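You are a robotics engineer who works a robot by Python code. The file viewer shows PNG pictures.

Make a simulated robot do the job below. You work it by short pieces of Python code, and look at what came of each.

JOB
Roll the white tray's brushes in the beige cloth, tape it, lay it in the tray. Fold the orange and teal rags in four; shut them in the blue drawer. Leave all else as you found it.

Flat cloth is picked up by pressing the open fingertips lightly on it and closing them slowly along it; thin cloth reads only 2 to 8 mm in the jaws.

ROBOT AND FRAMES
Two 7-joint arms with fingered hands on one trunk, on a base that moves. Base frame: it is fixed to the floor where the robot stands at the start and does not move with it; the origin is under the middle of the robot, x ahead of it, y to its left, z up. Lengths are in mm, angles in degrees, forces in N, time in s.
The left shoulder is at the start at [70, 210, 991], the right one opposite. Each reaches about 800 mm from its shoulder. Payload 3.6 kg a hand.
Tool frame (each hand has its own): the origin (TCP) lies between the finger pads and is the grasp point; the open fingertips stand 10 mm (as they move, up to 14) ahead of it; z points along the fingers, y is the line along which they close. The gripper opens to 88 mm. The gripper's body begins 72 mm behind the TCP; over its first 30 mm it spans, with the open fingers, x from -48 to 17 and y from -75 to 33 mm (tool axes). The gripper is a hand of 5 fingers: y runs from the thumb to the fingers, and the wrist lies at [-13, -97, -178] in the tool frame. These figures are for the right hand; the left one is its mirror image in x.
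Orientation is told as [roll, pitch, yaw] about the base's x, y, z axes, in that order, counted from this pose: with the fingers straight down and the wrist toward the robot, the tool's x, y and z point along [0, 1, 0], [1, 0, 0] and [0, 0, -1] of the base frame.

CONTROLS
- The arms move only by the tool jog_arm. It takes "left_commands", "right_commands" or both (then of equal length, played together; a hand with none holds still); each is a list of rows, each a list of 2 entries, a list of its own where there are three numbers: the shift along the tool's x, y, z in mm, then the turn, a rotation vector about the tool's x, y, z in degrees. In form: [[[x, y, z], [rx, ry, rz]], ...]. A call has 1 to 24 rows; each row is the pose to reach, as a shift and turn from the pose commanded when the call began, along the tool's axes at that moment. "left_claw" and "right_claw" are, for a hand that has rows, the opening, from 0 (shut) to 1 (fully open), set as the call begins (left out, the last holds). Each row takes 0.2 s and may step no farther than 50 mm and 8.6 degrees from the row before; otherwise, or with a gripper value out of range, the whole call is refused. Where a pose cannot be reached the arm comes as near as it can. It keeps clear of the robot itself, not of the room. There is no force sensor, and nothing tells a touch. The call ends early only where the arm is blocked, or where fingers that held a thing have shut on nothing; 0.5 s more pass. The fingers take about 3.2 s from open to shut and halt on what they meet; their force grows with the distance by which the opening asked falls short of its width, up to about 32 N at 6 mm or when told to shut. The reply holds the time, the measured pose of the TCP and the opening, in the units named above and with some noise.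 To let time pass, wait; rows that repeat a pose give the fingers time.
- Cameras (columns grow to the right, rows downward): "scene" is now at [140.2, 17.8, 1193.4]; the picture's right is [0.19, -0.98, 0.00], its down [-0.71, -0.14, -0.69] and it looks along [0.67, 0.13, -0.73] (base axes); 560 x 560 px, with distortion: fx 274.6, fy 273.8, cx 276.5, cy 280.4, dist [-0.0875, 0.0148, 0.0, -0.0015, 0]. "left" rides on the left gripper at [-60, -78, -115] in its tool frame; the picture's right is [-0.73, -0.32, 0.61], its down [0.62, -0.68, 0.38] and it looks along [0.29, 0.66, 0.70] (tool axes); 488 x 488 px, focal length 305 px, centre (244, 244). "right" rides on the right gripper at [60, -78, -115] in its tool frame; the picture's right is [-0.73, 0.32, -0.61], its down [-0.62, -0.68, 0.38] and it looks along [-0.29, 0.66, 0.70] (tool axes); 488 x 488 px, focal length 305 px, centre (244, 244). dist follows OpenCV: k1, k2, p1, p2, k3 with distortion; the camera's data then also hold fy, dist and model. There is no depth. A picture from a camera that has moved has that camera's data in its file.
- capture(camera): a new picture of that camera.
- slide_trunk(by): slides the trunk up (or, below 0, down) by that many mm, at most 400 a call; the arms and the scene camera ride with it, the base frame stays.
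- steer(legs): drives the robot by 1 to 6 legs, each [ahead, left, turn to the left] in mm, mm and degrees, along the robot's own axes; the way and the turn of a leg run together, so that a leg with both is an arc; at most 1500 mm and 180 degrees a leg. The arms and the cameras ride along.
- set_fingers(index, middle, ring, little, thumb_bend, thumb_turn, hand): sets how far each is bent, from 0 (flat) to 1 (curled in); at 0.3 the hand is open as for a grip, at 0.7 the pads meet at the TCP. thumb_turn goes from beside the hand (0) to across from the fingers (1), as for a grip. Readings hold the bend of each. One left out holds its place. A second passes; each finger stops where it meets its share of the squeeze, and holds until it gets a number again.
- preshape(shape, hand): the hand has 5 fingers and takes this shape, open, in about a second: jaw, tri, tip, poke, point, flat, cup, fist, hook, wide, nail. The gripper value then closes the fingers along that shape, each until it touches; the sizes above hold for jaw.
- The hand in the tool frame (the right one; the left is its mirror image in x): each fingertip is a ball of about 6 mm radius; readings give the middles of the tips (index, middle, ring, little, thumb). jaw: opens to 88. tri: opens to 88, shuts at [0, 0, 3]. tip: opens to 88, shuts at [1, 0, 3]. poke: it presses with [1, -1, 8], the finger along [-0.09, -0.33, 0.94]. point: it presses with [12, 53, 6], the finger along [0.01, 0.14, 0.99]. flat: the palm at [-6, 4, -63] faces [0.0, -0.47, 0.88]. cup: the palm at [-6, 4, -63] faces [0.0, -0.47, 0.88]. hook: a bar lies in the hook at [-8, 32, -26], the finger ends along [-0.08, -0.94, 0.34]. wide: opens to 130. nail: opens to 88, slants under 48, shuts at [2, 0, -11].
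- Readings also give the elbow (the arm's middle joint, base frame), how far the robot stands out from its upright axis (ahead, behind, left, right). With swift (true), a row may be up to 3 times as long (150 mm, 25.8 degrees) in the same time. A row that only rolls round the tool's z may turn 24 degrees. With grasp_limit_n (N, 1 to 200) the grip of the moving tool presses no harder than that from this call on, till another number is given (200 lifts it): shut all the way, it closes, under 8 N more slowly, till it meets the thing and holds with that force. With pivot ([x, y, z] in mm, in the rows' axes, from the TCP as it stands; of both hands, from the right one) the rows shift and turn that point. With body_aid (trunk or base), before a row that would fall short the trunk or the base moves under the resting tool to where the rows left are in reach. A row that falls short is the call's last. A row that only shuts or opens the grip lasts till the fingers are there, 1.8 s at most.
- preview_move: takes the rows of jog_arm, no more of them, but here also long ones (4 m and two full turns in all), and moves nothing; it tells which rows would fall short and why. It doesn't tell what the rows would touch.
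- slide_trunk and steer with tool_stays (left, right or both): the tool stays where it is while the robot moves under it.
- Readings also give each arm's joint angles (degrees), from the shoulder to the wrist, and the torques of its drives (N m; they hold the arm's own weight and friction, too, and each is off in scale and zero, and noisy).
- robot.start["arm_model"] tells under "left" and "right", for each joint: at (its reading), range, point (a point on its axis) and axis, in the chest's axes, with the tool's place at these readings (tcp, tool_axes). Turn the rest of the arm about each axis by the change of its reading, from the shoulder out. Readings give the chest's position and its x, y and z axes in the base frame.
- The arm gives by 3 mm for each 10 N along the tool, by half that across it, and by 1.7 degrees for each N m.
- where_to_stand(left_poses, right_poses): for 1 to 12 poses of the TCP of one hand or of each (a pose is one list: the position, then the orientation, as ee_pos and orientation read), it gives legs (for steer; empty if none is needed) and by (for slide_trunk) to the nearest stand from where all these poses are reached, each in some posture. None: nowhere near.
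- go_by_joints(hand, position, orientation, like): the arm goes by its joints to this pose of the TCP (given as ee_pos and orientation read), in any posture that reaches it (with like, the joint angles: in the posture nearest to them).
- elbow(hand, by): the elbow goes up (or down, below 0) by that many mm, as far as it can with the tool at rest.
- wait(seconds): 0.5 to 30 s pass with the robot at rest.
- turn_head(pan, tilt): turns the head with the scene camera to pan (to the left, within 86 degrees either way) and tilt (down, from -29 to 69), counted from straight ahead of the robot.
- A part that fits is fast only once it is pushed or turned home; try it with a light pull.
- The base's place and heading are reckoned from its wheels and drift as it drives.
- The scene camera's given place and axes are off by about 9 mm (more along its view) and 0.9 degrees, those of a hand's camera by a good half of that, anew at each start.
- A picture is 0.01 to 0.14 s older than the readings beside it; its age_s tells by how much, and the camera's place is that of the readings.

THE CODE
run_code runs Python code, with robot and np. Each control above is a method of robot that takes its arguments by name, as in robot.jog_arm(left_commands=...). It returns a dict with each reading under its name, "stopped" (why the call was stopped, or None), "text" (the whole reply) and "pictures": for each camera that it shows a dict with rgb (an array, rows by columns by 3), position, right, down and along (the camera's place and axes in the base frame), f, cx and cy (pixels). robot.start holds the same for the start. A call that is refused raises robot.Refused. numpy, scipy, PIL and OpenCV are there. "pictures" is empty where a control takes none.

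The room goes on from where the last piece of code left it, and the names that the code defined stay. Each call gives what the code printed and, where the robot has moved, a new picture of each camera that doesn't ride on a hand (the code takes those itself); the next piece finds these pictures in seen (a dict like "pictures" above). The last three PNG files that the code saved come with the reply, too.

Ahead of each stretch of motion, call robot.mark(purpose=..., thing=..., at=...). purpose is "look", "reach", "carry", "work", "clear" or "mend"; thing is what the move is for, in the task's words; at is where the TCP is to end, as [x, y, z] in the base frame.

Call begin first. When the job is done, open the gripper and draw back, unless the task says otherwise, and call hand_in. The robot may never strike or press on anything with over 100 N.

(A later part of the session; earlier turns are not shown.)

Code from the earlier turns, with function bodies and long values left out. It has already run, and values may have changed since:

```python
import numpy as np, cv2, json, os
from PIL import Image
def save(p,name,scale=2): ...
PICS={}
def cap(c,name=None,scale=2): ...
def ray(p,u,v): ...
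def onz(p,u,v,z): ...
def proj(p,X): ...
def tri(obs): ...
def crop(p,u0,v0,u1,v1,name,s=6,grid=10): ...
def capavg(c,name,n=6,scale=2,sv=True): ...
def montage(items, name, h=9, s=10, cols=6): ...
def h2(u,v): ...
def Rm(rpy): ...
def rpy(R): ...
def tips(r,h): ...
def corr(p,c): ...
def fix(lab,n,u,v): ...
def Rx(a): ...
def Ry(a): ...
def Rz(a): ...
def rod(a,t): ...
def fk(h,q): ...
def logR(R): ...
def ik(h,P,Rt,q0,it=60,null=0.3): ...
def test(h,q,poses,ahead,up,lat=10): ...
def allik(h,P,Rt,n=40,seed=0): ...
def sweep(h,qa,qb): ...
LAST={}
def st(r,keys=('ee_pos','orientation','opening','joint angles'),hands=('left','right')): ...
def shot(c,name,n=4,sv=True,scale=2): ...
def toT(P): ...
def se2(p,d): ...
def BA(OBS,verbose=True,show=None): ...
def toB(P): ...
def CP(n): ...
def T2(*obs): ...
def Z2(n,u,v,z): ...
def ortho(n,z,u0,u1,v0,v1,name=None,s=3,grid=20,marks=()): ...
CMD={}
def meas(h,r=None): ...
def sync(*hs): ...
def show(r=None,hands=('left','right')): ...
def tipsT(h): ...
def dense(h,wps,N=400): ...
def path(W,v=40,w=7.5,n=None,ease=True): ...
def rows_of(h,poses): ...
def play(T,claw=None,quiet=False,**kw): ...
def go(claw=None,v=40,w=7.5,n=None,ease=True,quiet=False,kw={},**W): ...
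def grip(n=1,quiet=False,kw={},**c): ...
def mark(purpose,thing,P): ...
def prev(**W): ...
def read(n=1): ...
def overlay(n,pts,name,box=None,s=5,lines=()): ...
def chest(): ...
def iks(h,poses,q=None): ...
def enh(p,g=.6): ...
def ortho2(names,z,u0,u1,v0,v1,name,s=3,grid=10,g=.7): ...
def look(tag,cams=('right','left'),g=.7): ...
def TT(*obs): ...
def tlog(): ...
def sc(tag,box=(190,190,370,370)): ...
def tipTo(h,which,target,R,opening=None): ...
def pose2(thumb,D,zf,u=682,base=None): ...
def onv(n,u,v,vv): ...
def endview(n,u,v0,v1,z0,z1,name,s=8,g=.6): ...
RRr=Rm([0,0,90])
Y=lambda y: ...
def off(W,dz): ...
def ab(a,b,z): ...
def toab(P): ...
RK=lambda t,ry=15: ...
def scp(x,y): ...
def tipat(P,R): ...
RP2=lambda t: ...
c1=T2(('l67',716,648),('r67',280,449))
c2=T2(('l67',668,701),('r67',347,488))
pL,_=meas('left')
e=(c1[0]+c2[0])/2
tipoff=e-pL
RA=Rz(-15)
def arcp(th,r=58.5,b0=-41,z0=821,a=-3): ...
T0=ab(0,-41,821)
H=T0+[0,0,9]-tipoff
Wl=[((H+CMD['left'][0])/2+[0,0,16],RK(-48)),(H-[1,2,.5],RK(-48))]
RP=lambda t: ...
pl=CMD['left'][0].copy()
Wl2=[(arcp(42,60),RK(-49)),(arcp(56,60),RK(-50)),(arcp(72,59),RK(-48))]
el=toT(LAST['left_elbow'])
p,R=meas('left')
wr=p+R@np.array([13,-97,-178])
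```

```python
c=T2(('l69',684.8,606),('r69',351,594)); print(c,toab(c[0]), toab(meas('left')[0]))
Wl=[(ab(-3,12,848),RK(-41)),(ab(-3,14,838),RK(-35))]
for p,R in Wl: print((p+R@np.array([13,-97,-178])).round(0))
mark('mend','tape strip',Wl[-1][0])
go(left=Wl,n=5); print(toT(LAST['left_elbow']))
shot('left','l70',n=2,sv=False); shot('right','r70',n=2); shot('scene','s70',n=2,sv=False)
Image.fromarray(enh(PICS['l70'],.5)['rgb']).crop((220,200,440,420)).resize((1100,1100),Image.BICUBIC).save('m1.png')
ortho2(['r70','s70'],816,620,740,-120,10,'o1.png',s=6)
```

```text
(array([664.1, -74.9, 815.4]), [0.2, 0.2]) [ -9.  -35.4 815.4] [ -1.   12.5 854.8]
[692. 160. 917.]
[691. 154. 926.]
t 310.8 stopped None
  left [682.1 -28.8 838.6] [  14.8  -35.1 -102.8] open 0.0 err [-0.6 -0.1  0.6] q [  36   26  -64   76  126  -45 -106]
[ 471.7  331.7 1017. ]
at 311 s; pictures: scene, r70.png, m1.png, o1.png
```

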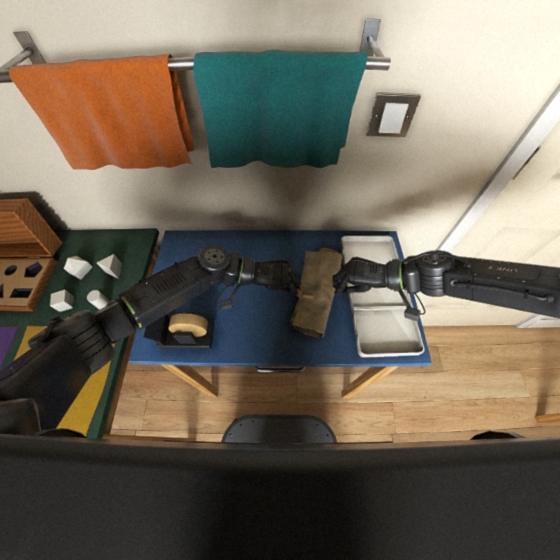

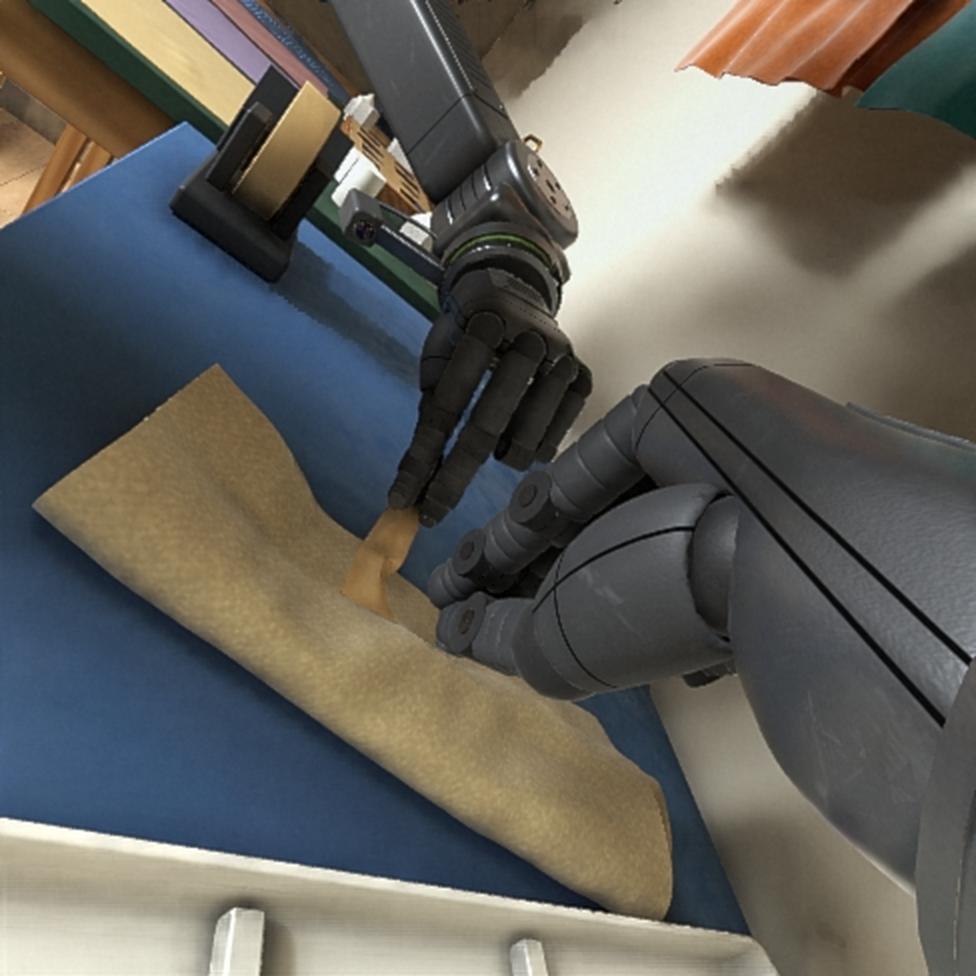

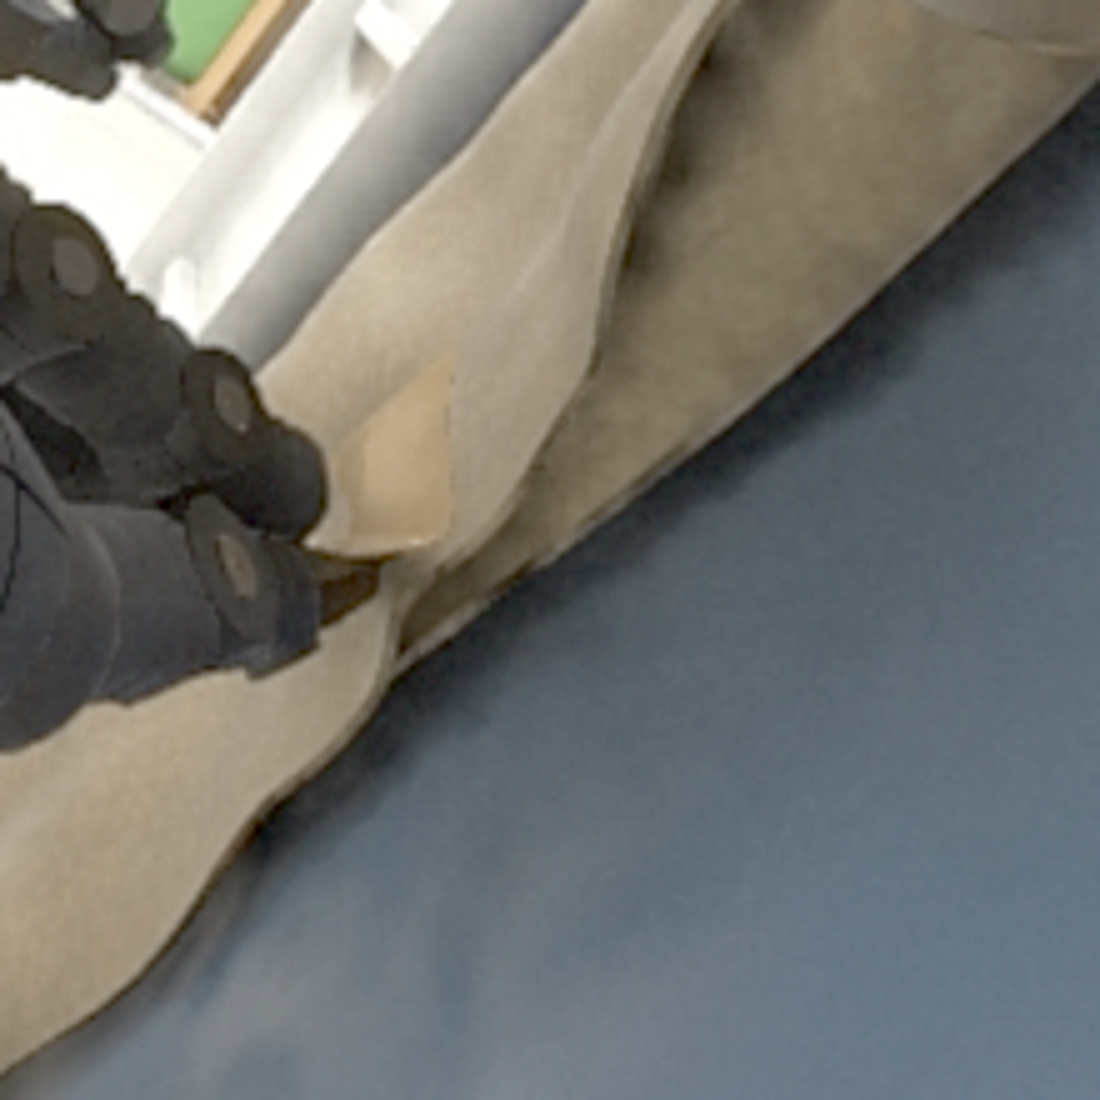

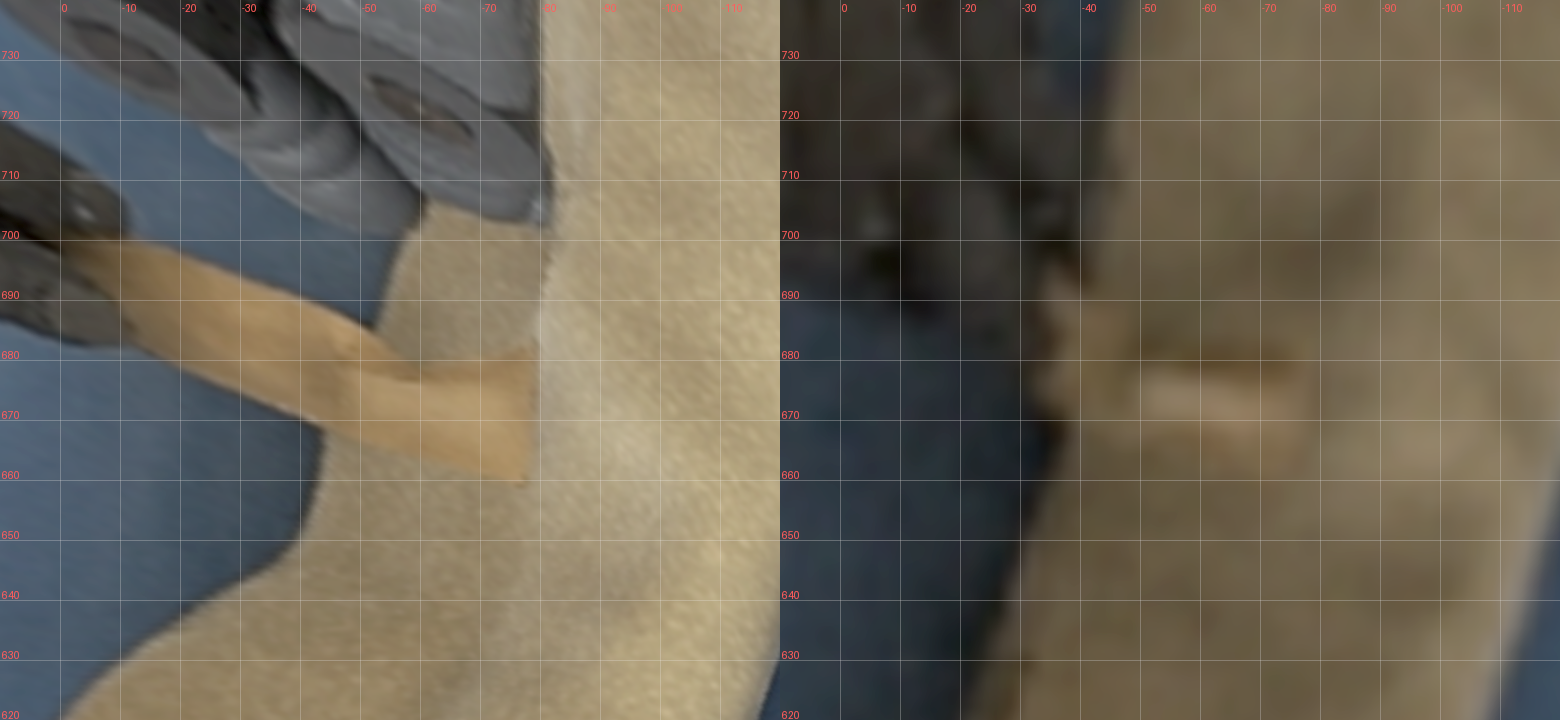

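```python
pl=CMD['left'][0].copy()
Pa=np.array([672,-70.5,0.]); Pb=np.array([674,-59.5,0.])
mark('work','tape strip',tipat(Pb+[0,0,808],RP2(28)))
Ra=RP2(21); Rb=RP2(28)
go(right=[(tipat(Pa+[-3,-20,855],Ra),Ra),(tipat(Pa+[0,-1,830],Ra),Ra),(tipat(Pa+[0,0,804.5],Ra),Ra)],left=[(pl,RK(-35)),(pl+[0,0,-1],RK(-35)),(pl+[0,0,-4],RK(-35))],n=11)
print(tipsT('right')[[0,1,4]])
go(right=[(tipat(Pb+[-1.5,-7,814],Rb),Rb),(tipat(Pb+[0,0,812],Rb),Rb),(tipat(Pb+[0,0,804],Rb),Rb)],n=6)
print(tipsT('right')[[0,1,4]])
shot('left','l71',n=1)
Rc_=RP2(22)
go(right=[(tipat(Pb+[0,-2,822],Rb),Rb),(tipat(Pb+[-5,-22,850],Rc_),Rc_),(tipat(Pb+[-18,-70,880],Rc_),Rc_)],n=7)
shot('left','l72',n=1,sv=False); shot('right','r72',n=1)
Image.fromarray(enh(PICS['l72'],.5)['rgb']).crop((220,200,440,420)).resize((1100,1100),Image.BICUBIC).save('m1.png')
```

```text
t 313.6 stopped None
  right [671.5 -70.5 811.7] [ -0.1 -21.1  76.9] open 0.0 err [-0.2  1.   4.4] q [  63   45 -109   91  -15   17   69]
  left [681.6 -28.  835. ] [  14.9  -35.1 -102.9] open 0.0 err [-1.2  0.7  1. ] q [  36   26  -64   75  126  -46 -107]
[[664.3 -69.  808.6]
 [678.9 -69.6 809.7]
 [671.3 -69.6 811.7]]
t 315.2 stopped None
  right [673.3 -61.9 810.5] [  0.1 -28.   76.9] open 0.0 err [-0.3 -1.   3.9] q [ 54  45 -99  86 -11  23  61]
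[[665.9 -61.4 807.2]
 [680.7 -60.7 808.8]
 [673.7 -61.7 810.9]]
t 317.3 stopped None
  right [ 655.4 -131.   883.9] [  0.2 -22.1  76.7] open 0.0 err [-0.4 -0.4  1.1] q [  75   60 -115  104  -17   21   75]
at 317 s; pictures: scene, l71.png, r72.png, m1.png
```

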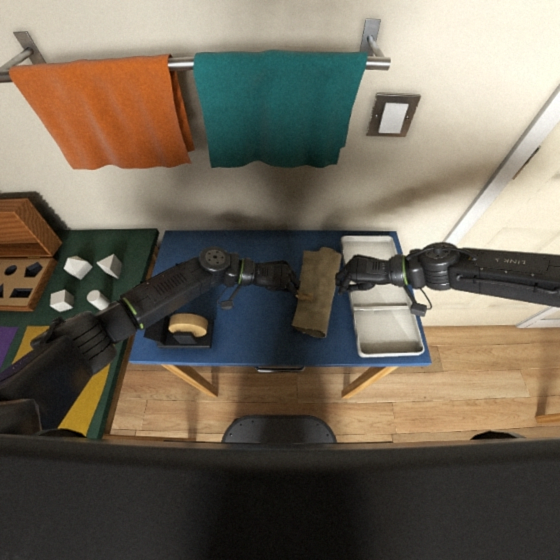

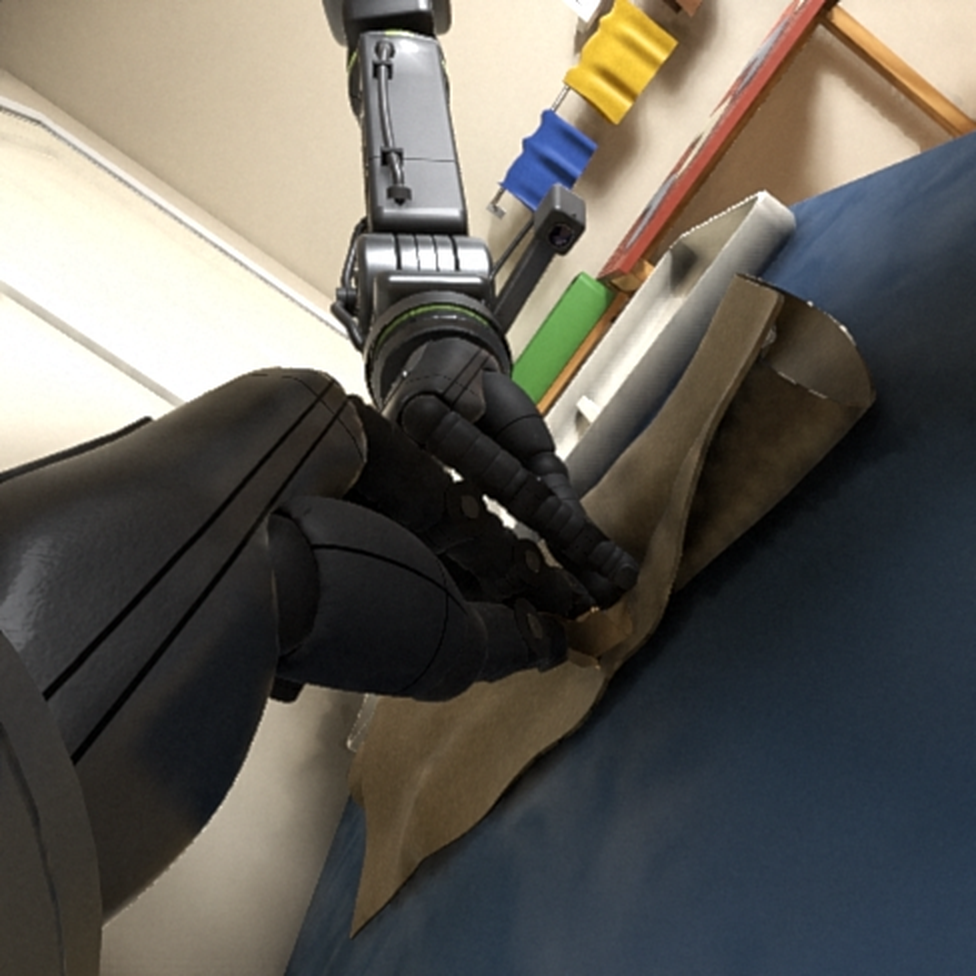

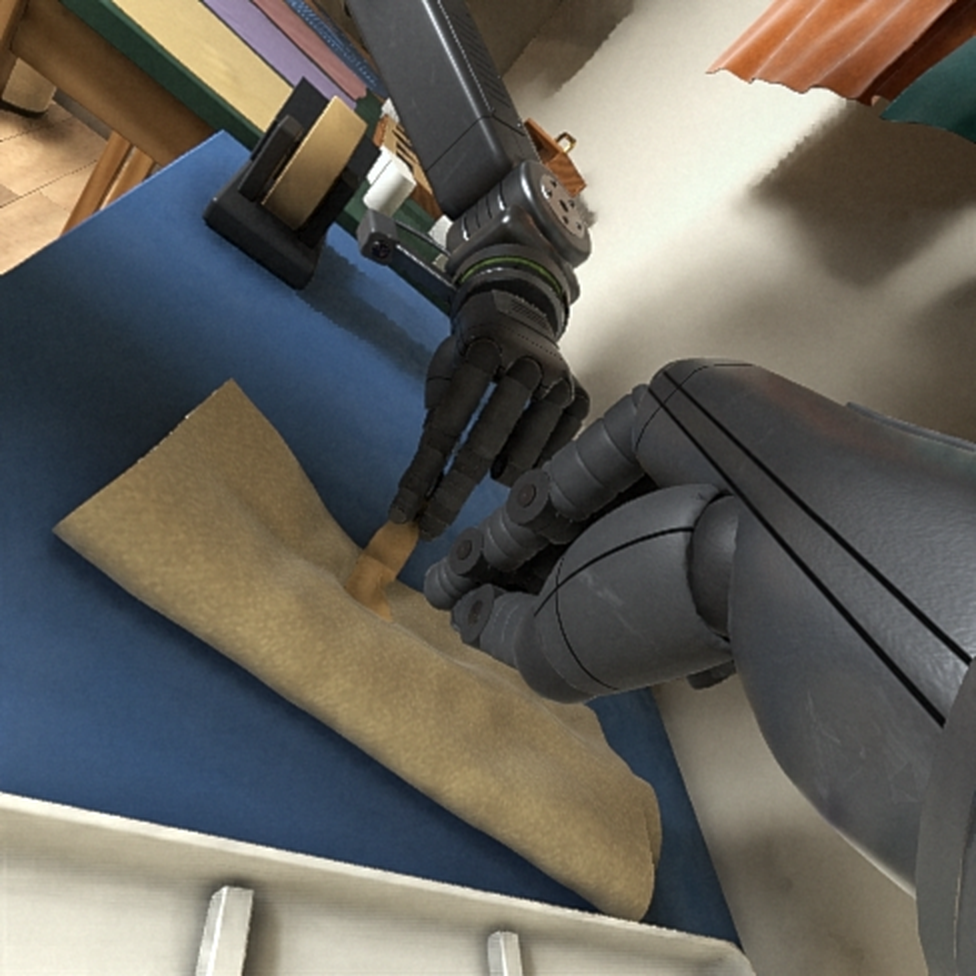

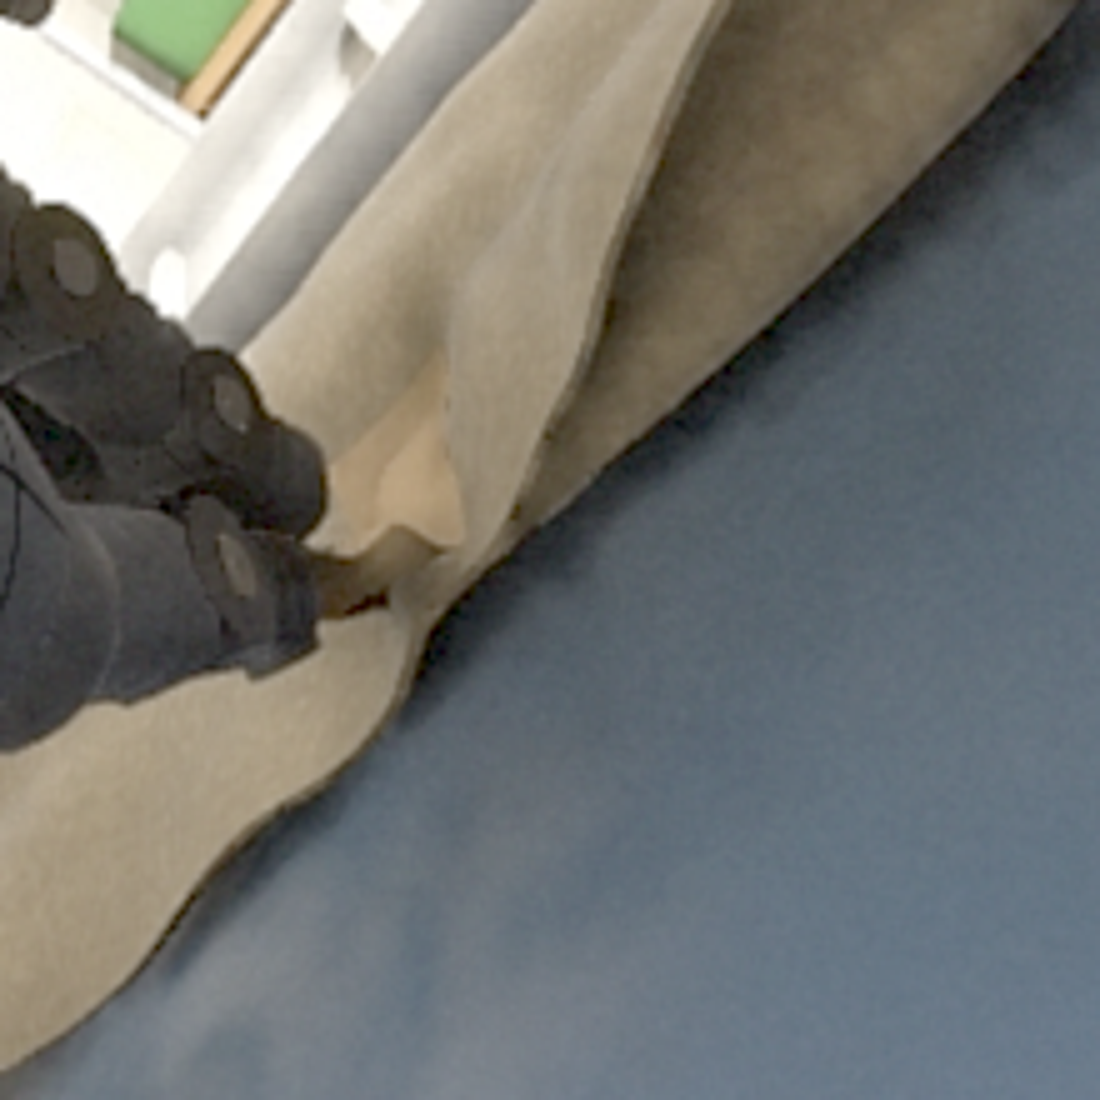

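```python
mark('work','tape strip',ab(-3,10,868))
go(left=[(ab(-3,10,868),RK(-35))],n=5)
shot('left','l73',n=1); shot('right','r73',n=1)
```

```text
t 318.9 stopped None
  left [681.6 -32.4 868.6] [  14.8  -35.  -102.8] open 0.0 err [-0.1  0.2  0.6] q [  39   29  -66   82  125  -42 -100]
at 319 s; pictures: scene, l73.png, r73.png
```

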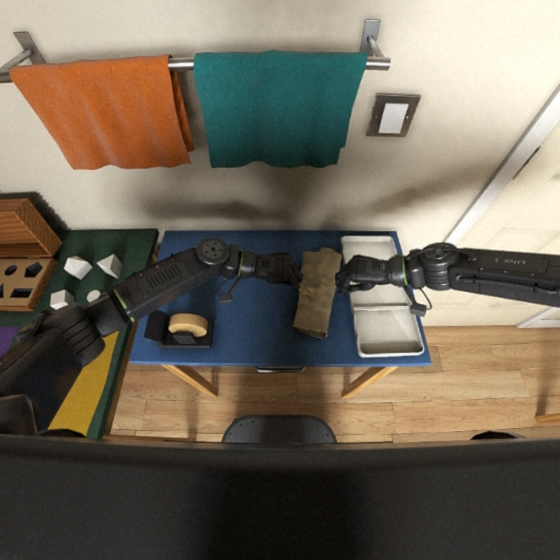

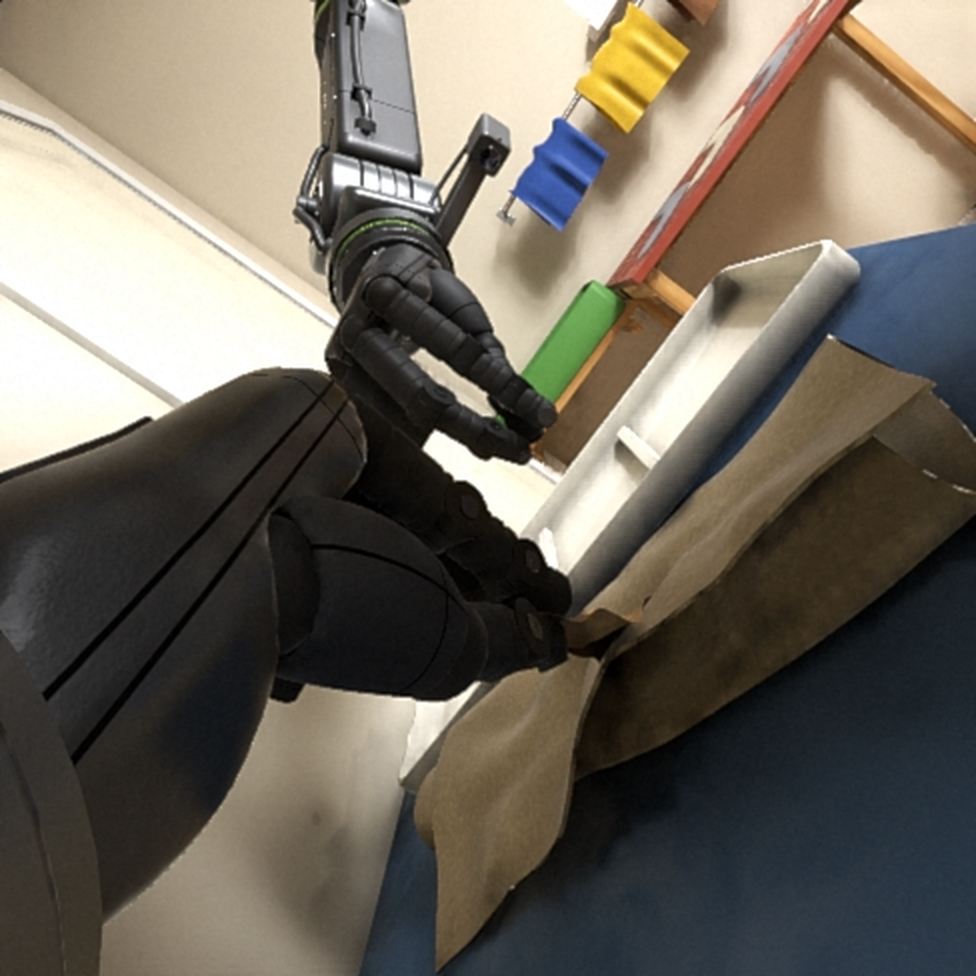

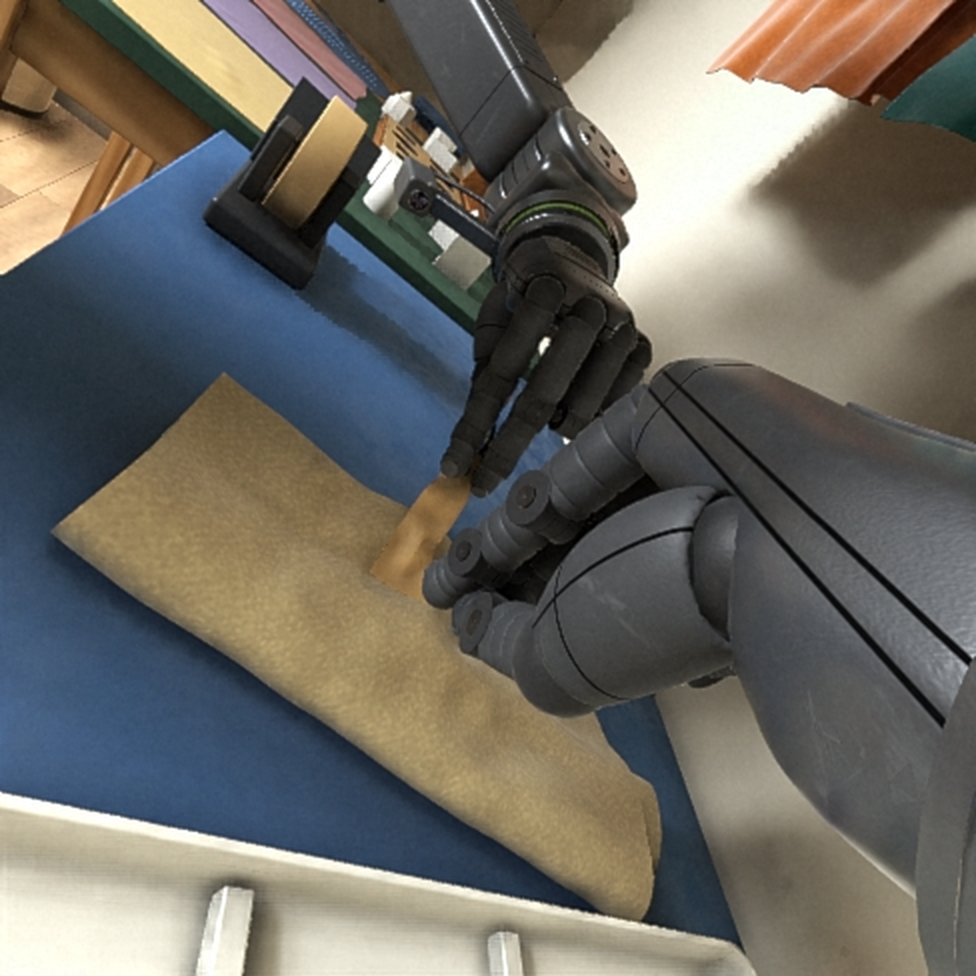

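```python
print(toab(CMD['left'][0]), toab(CMD['right'][0]))
mark('work','beige cloth flap',ab(-3,-3,928))
go(left=[(ab(-3,2,900),RK(-29)),(ab(-3,-3,928),RK(-24))],n=9)
shot('left','l74',n=1,sv=False); shot('right','r74',n=1); shot('scene','s74',n=2,sv=False)
Image.fromarray(enh(PICS['l74'],.55)['rgb']).resize((976,976),Image.BICUBIC).save('l74.png')
Image.fromarray(enh(PICS['s74'],.55)['rgb']).crop((260,230,370,350)).resize((990,1080),Image.BICUBIC).save('m1.png')
```

```text
[ -3.  10. 868.] [ -2.7 -91.4 882.8]
t 321.2 stopped None
  left [678.2 -45.2 928.6] [  15.   -24.  -103.1] open 0.0 err [-0.2 -0.1  0.6] q [ 56  33 -80  96 108 -34 -71]
at 322 s; pictures: scene, r74.png, l74.png, m1.png
```

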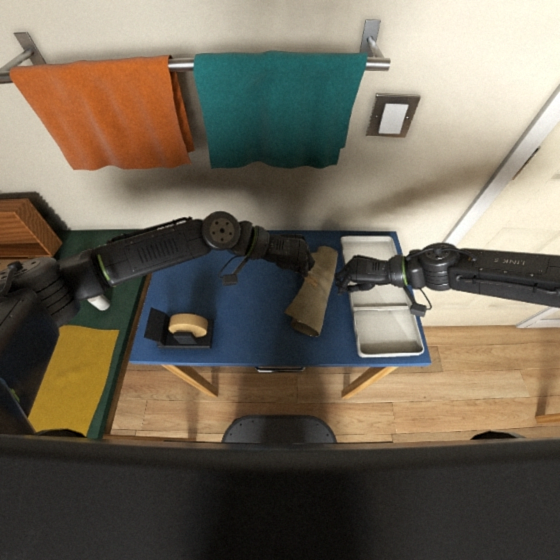

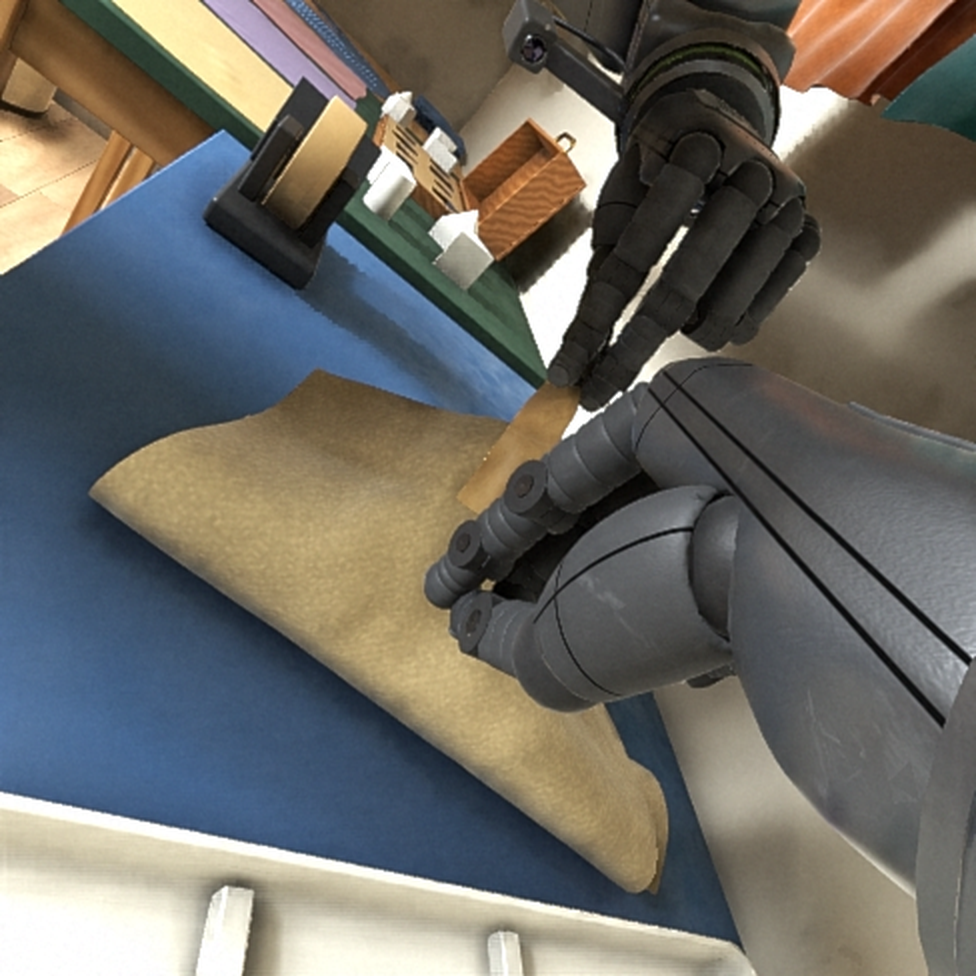

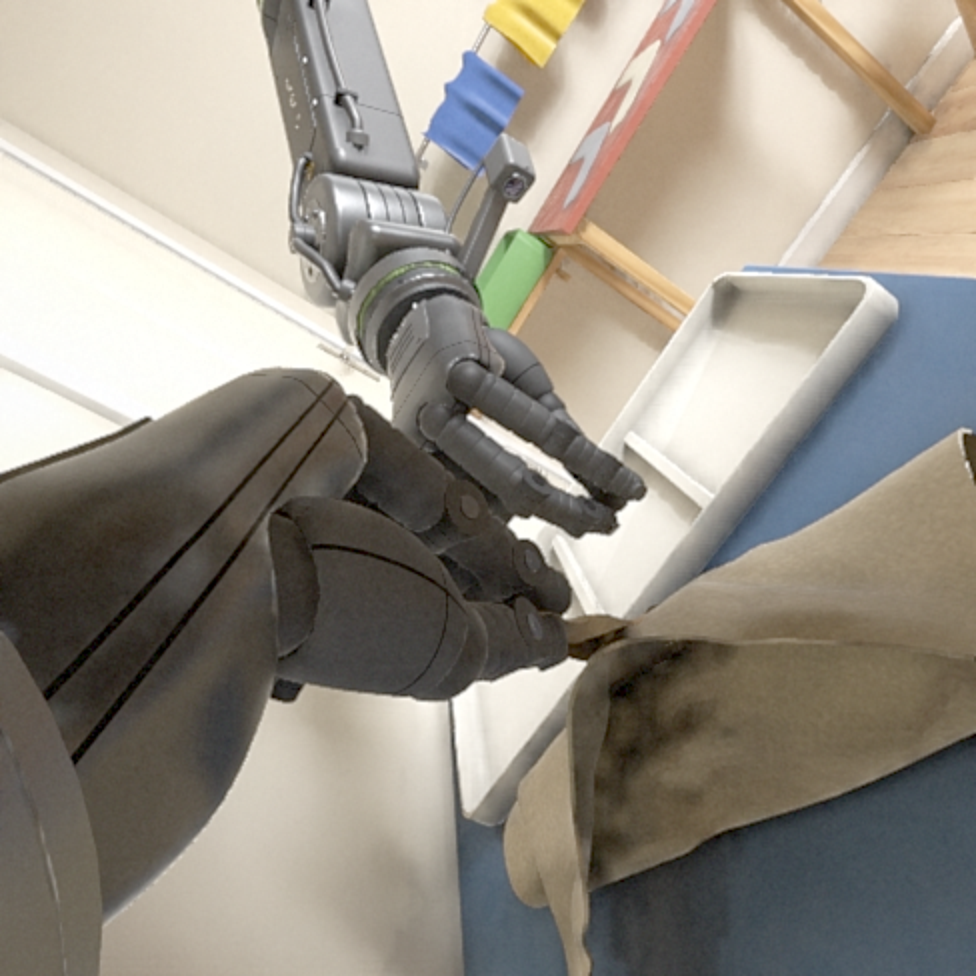

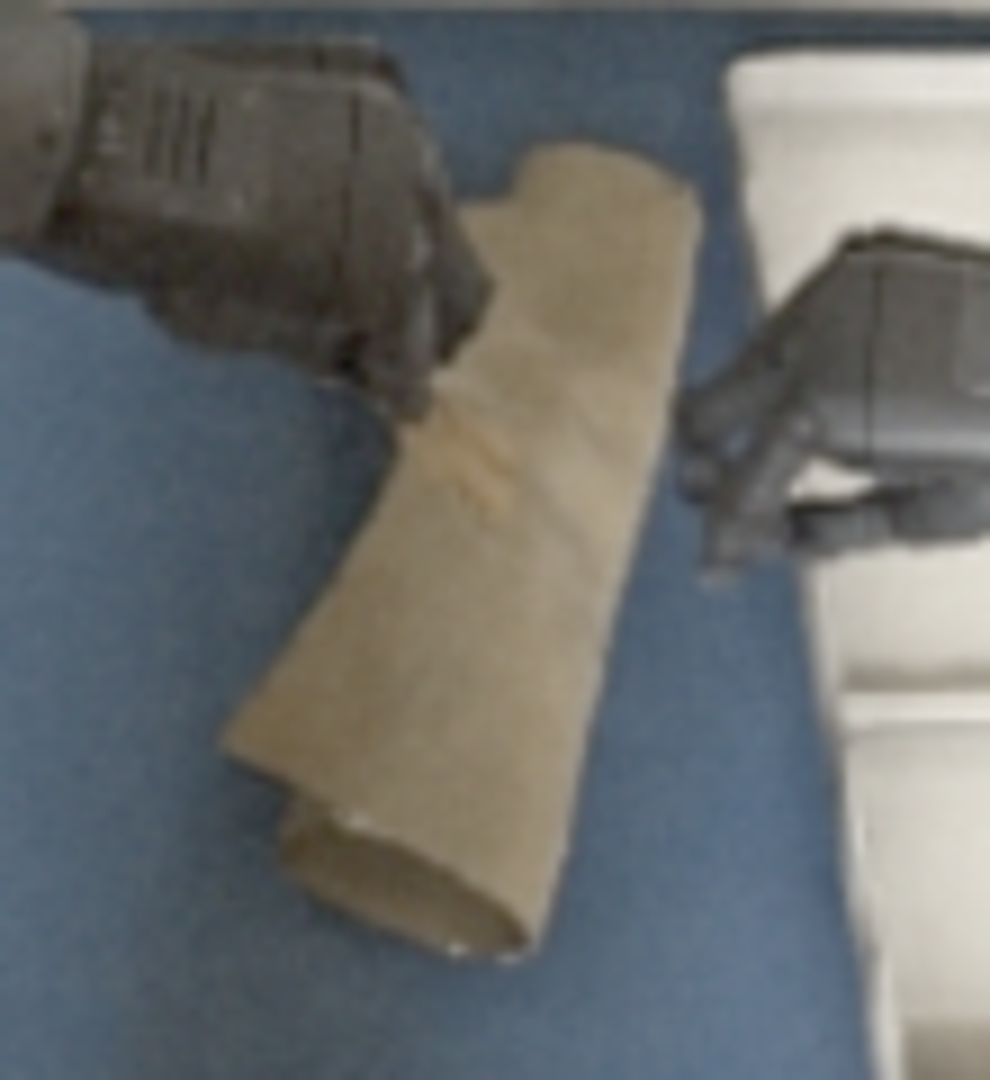

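```python
def widths(t):
    pass
def scq(n,x,y,z,x0=260,y0=230,k=9): return toab(Z2(n,2*(x0+x/k),2*(y0+y/k),z)).round(0)
print('closed side',[scq('s74',x,y,810) for x,y in[(535,945),(590,730),(635,520),(680,340),(700,210)]])
print('near fold',scq('s74',280,850,812))
print('fold (left cam)',[toab(Z2('l74',x,y,806)).round(0) for x,y in[(600,885),(700,845),(800,812),(900,772),(970,738)]])
print('before',[toab(Z2('l73',x,y,806)).round(0) for x,y in[(600,770),(700,718),(800,655),(900,575),(970,515)]])
go(left=[(ab(-3,-6,944),RK(-22))],n=4)
shot('left','l75',n=1,sv=False); shot('right','r75',n=1); shot('scene','s75',n=2,sv=False)
Image.fromarray(enh(PICS['l75'],.55)['rgb']).resize((976,976),Image.BICUBIC).save('l75.png')
Image.fromarray(enh(PICS['s75'],.55)['rgb']).crop((260,230,370,350)).resize((990,1080),Image.BICUBIC).save('m1.png')
```

```text
closed side [array([-93., -68., 810.]), array([-29., -70., 810.]), array([ 39., -70., 810.]), array([104., -73., 810.]), array([153., -71., 810.])]
near fold [-85.   2. 812.]
fold (left cam) [array([115., -12., 806.]), array([ 59.,  -7., 806.]), array([ 17.,  -1., 806.]), array([-18.,   2., 806.]), array([-39.,   3., 806.])]
before [array([ 44.,  -6., 806.]), array([ -0.,   1., 806.]), array([-34.,   3., 806.]), array([-64.,  -0., 806.]), array([-82.,  -3., 806.])]
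t 322.7 stopped None
  left [677.4 -48.  944.4] [  15.   -22.2 -103.1] open 0.0 err [-0.2 -0.   0.4] q [ 60  33 -82  99 105 -34 -65]
at 323 s; pictures: scene, r75.png, l75.png, m1.png
```

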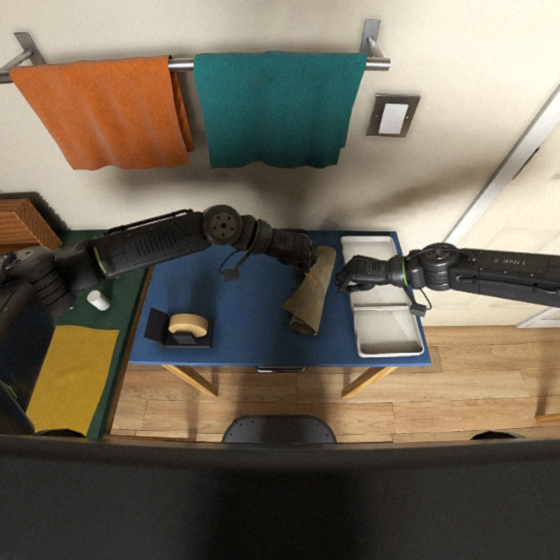

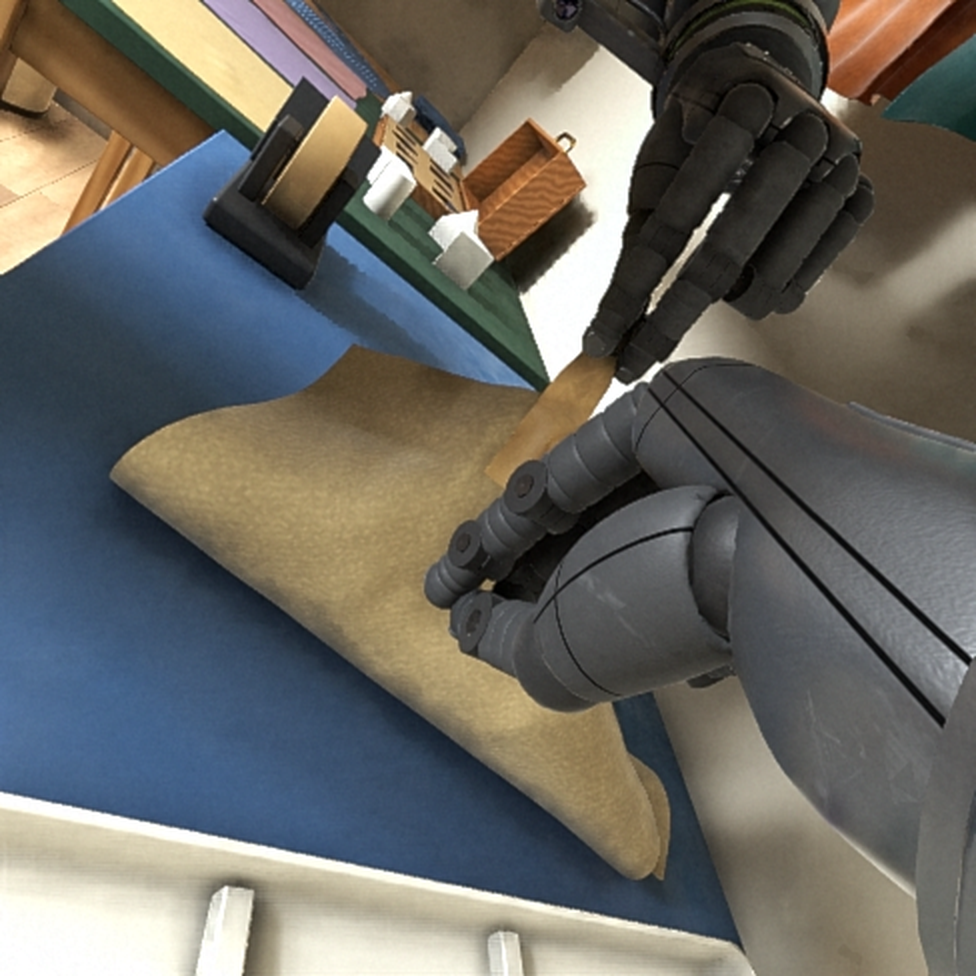

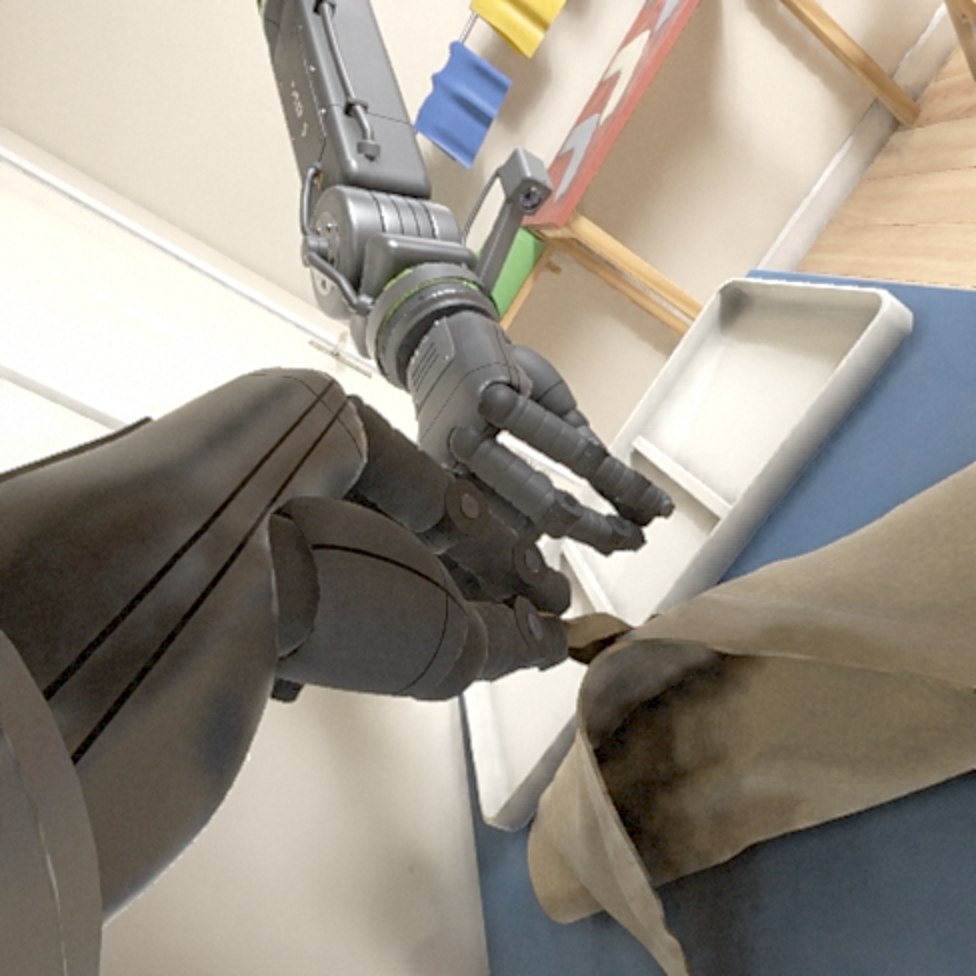

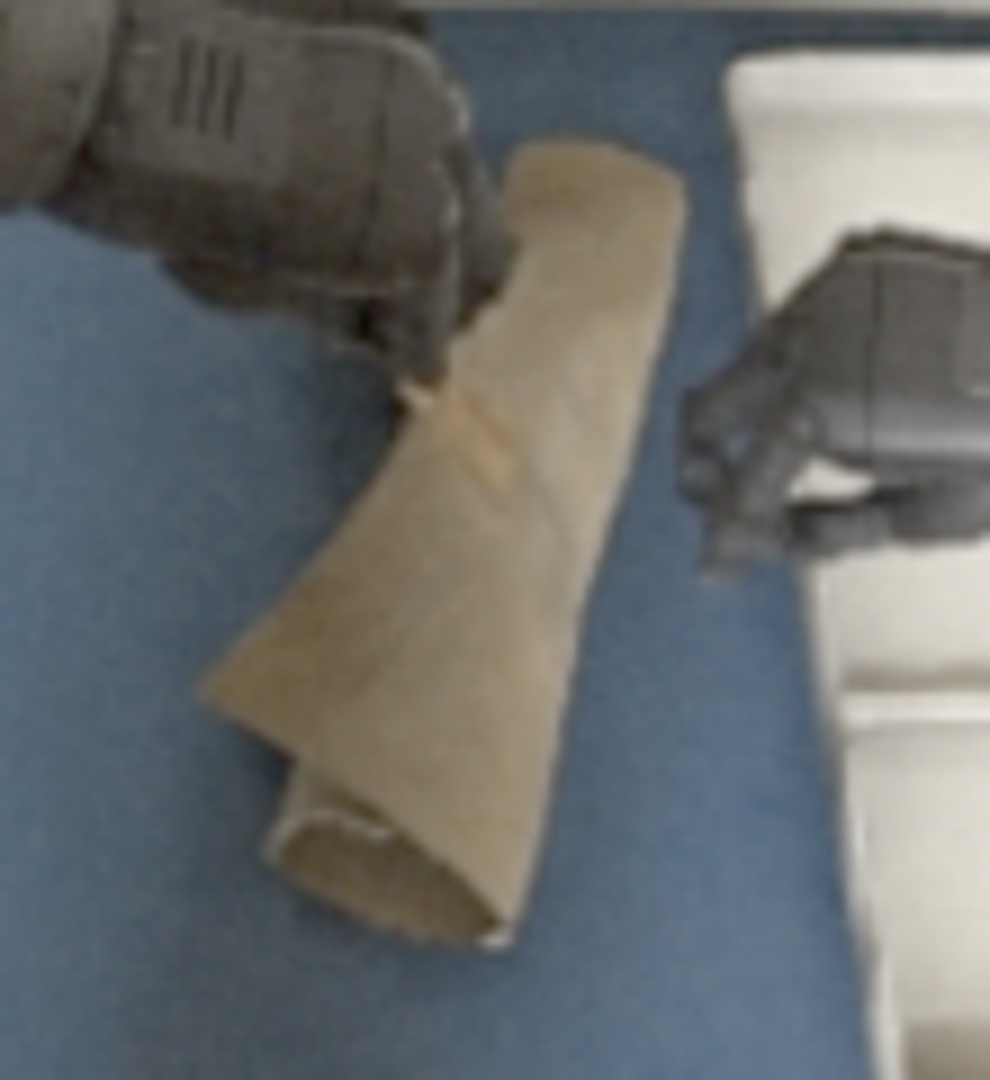

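```python
print('closed side',[scq('s75',x,y,810) for x,y in[(510,945),(565,700),(610,520),(660,340),(685,200)]])
print('near fold',scq('s75',268,850,812),'inner end',scq('s75',390,833,830))
print('fold (left cam)',[toab(Z2('l75',x,y,806)).round(0) for x,y in[(570,920),(660,885),(760,843),(860,807),(970,772)]])
ortho2(['s10','s11'],801,520,840,-170,200,'o1.png',s=2.4,grid=20)
```

```text
closed side [array([-94., -61., 810.]), array([-22., -62., 810.]), array([ 37., -64., 810.]), array([102., -67., 810.]), array([156., -66., 810.])]
near fold [-86.   5. 812.] inner end [-80. -25. 830.]
fold (left cam) [array([156., -14., 806.]), array([ 97.,  -9., 806.]), array([ 46.,  -6., 806.]), array([  6.,  -1., 806.]), array([-28.,   3., 806.])]
at 323 s; pictures: o1.png
```

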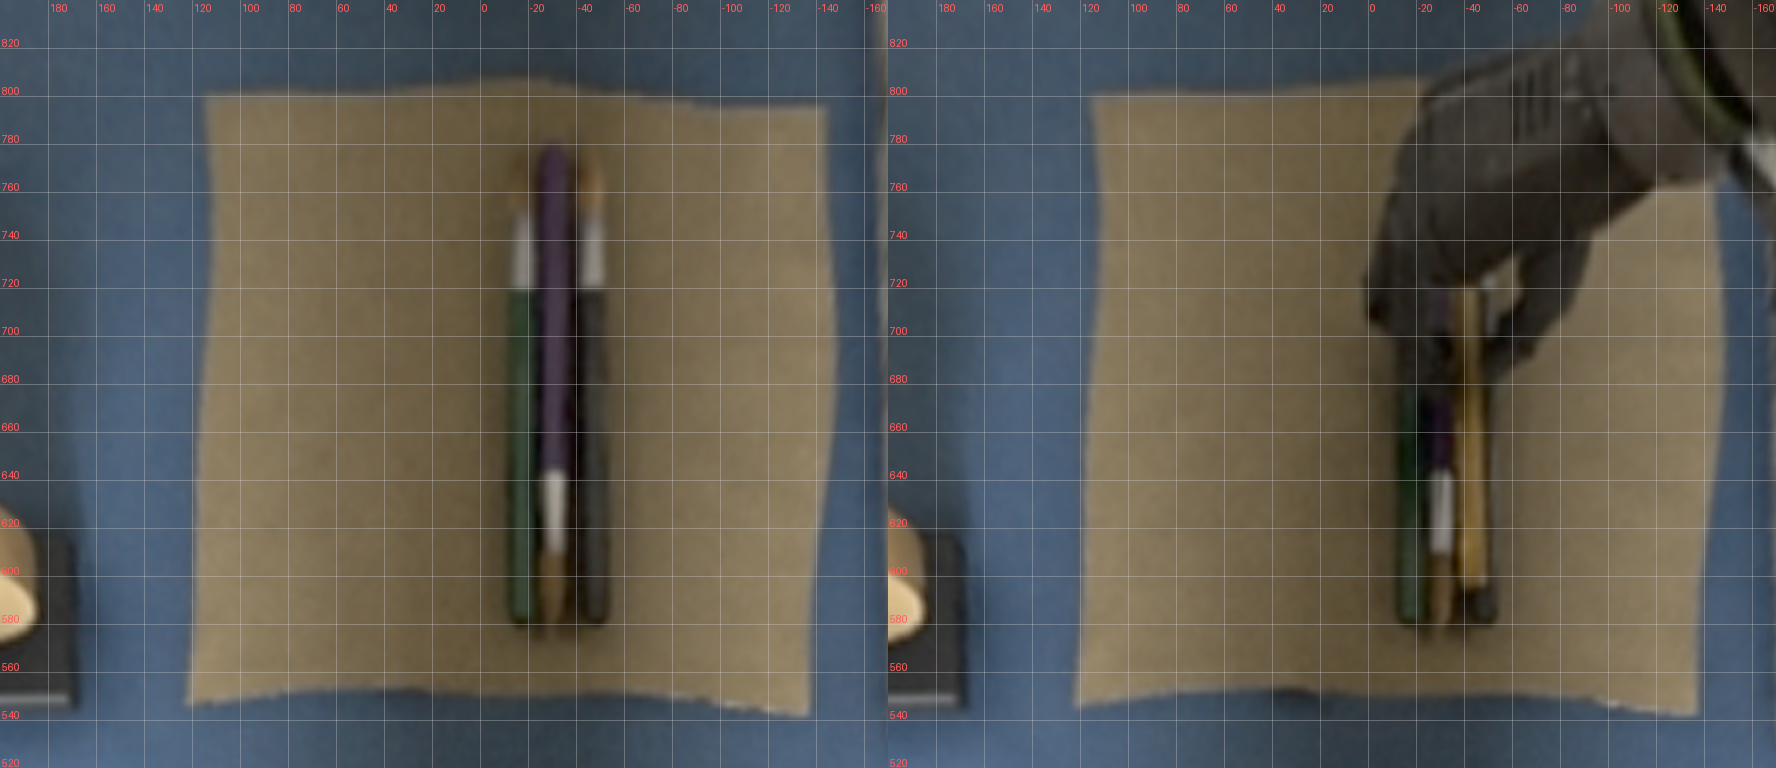

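```python
mark('work','beige cloth flap',ab(-3,62,842))
pr,Rr=CMD['right']
Wl=[(ab(-3,-3,952),RK(-23)),(ab(-3,34,912),RK(-30)),(ab(-3,56,874),RK(-35)),(ab(-3,62,842),RK(-35))]
Wr=[(pr+[0,-2,3],Rr),(ab(12,-88,890),RP(18)),(ab(34,-60,884),RP(9)),(ab(45,-32,868),RP(0))]
print(prev(left=Wl,right=Wr).split('\n')[0])
go(left=Wl,right=Wr,claw={'right':88},n=17,kw=dict(grasp_limit_n=14)); print(toT(LAST['left_elbow']))
shot('left','l76',n=1,sv=False); shot('right','r76',n=1); shot('scene','s76',n=2,sv=False)
Image.fromarray(enh(PICS['l76'],.55)['rgb']).resize((976,976),Image.BICUBIC).save('l76.png')
Image.fromarray(enh(PICS['s76'],.55)['rgb']).crop((260,230,370,350)).resize((990,1080),Image.BICUBIC).save('m1.png')
```

```text
every row is in reach
t 327.1 stopped None
  left [694.6  18.  842.2] [  15.   -35.  -102.8] open 0.0 err [-0.5  0.4  0.2] q [  37   31  -63   75  130  -50 -109]
  right [716.8 -86.2 868.5] [ 0.  -0.1 74.7] open 81.7 err [-0.4 -0.7  0.5] q [ 100   29 -143   94  -19   11  104]
[ 468.3  354.8 1028. ]
at 329 s; pictures: scene, r76.png, l76.png, m1.png
```

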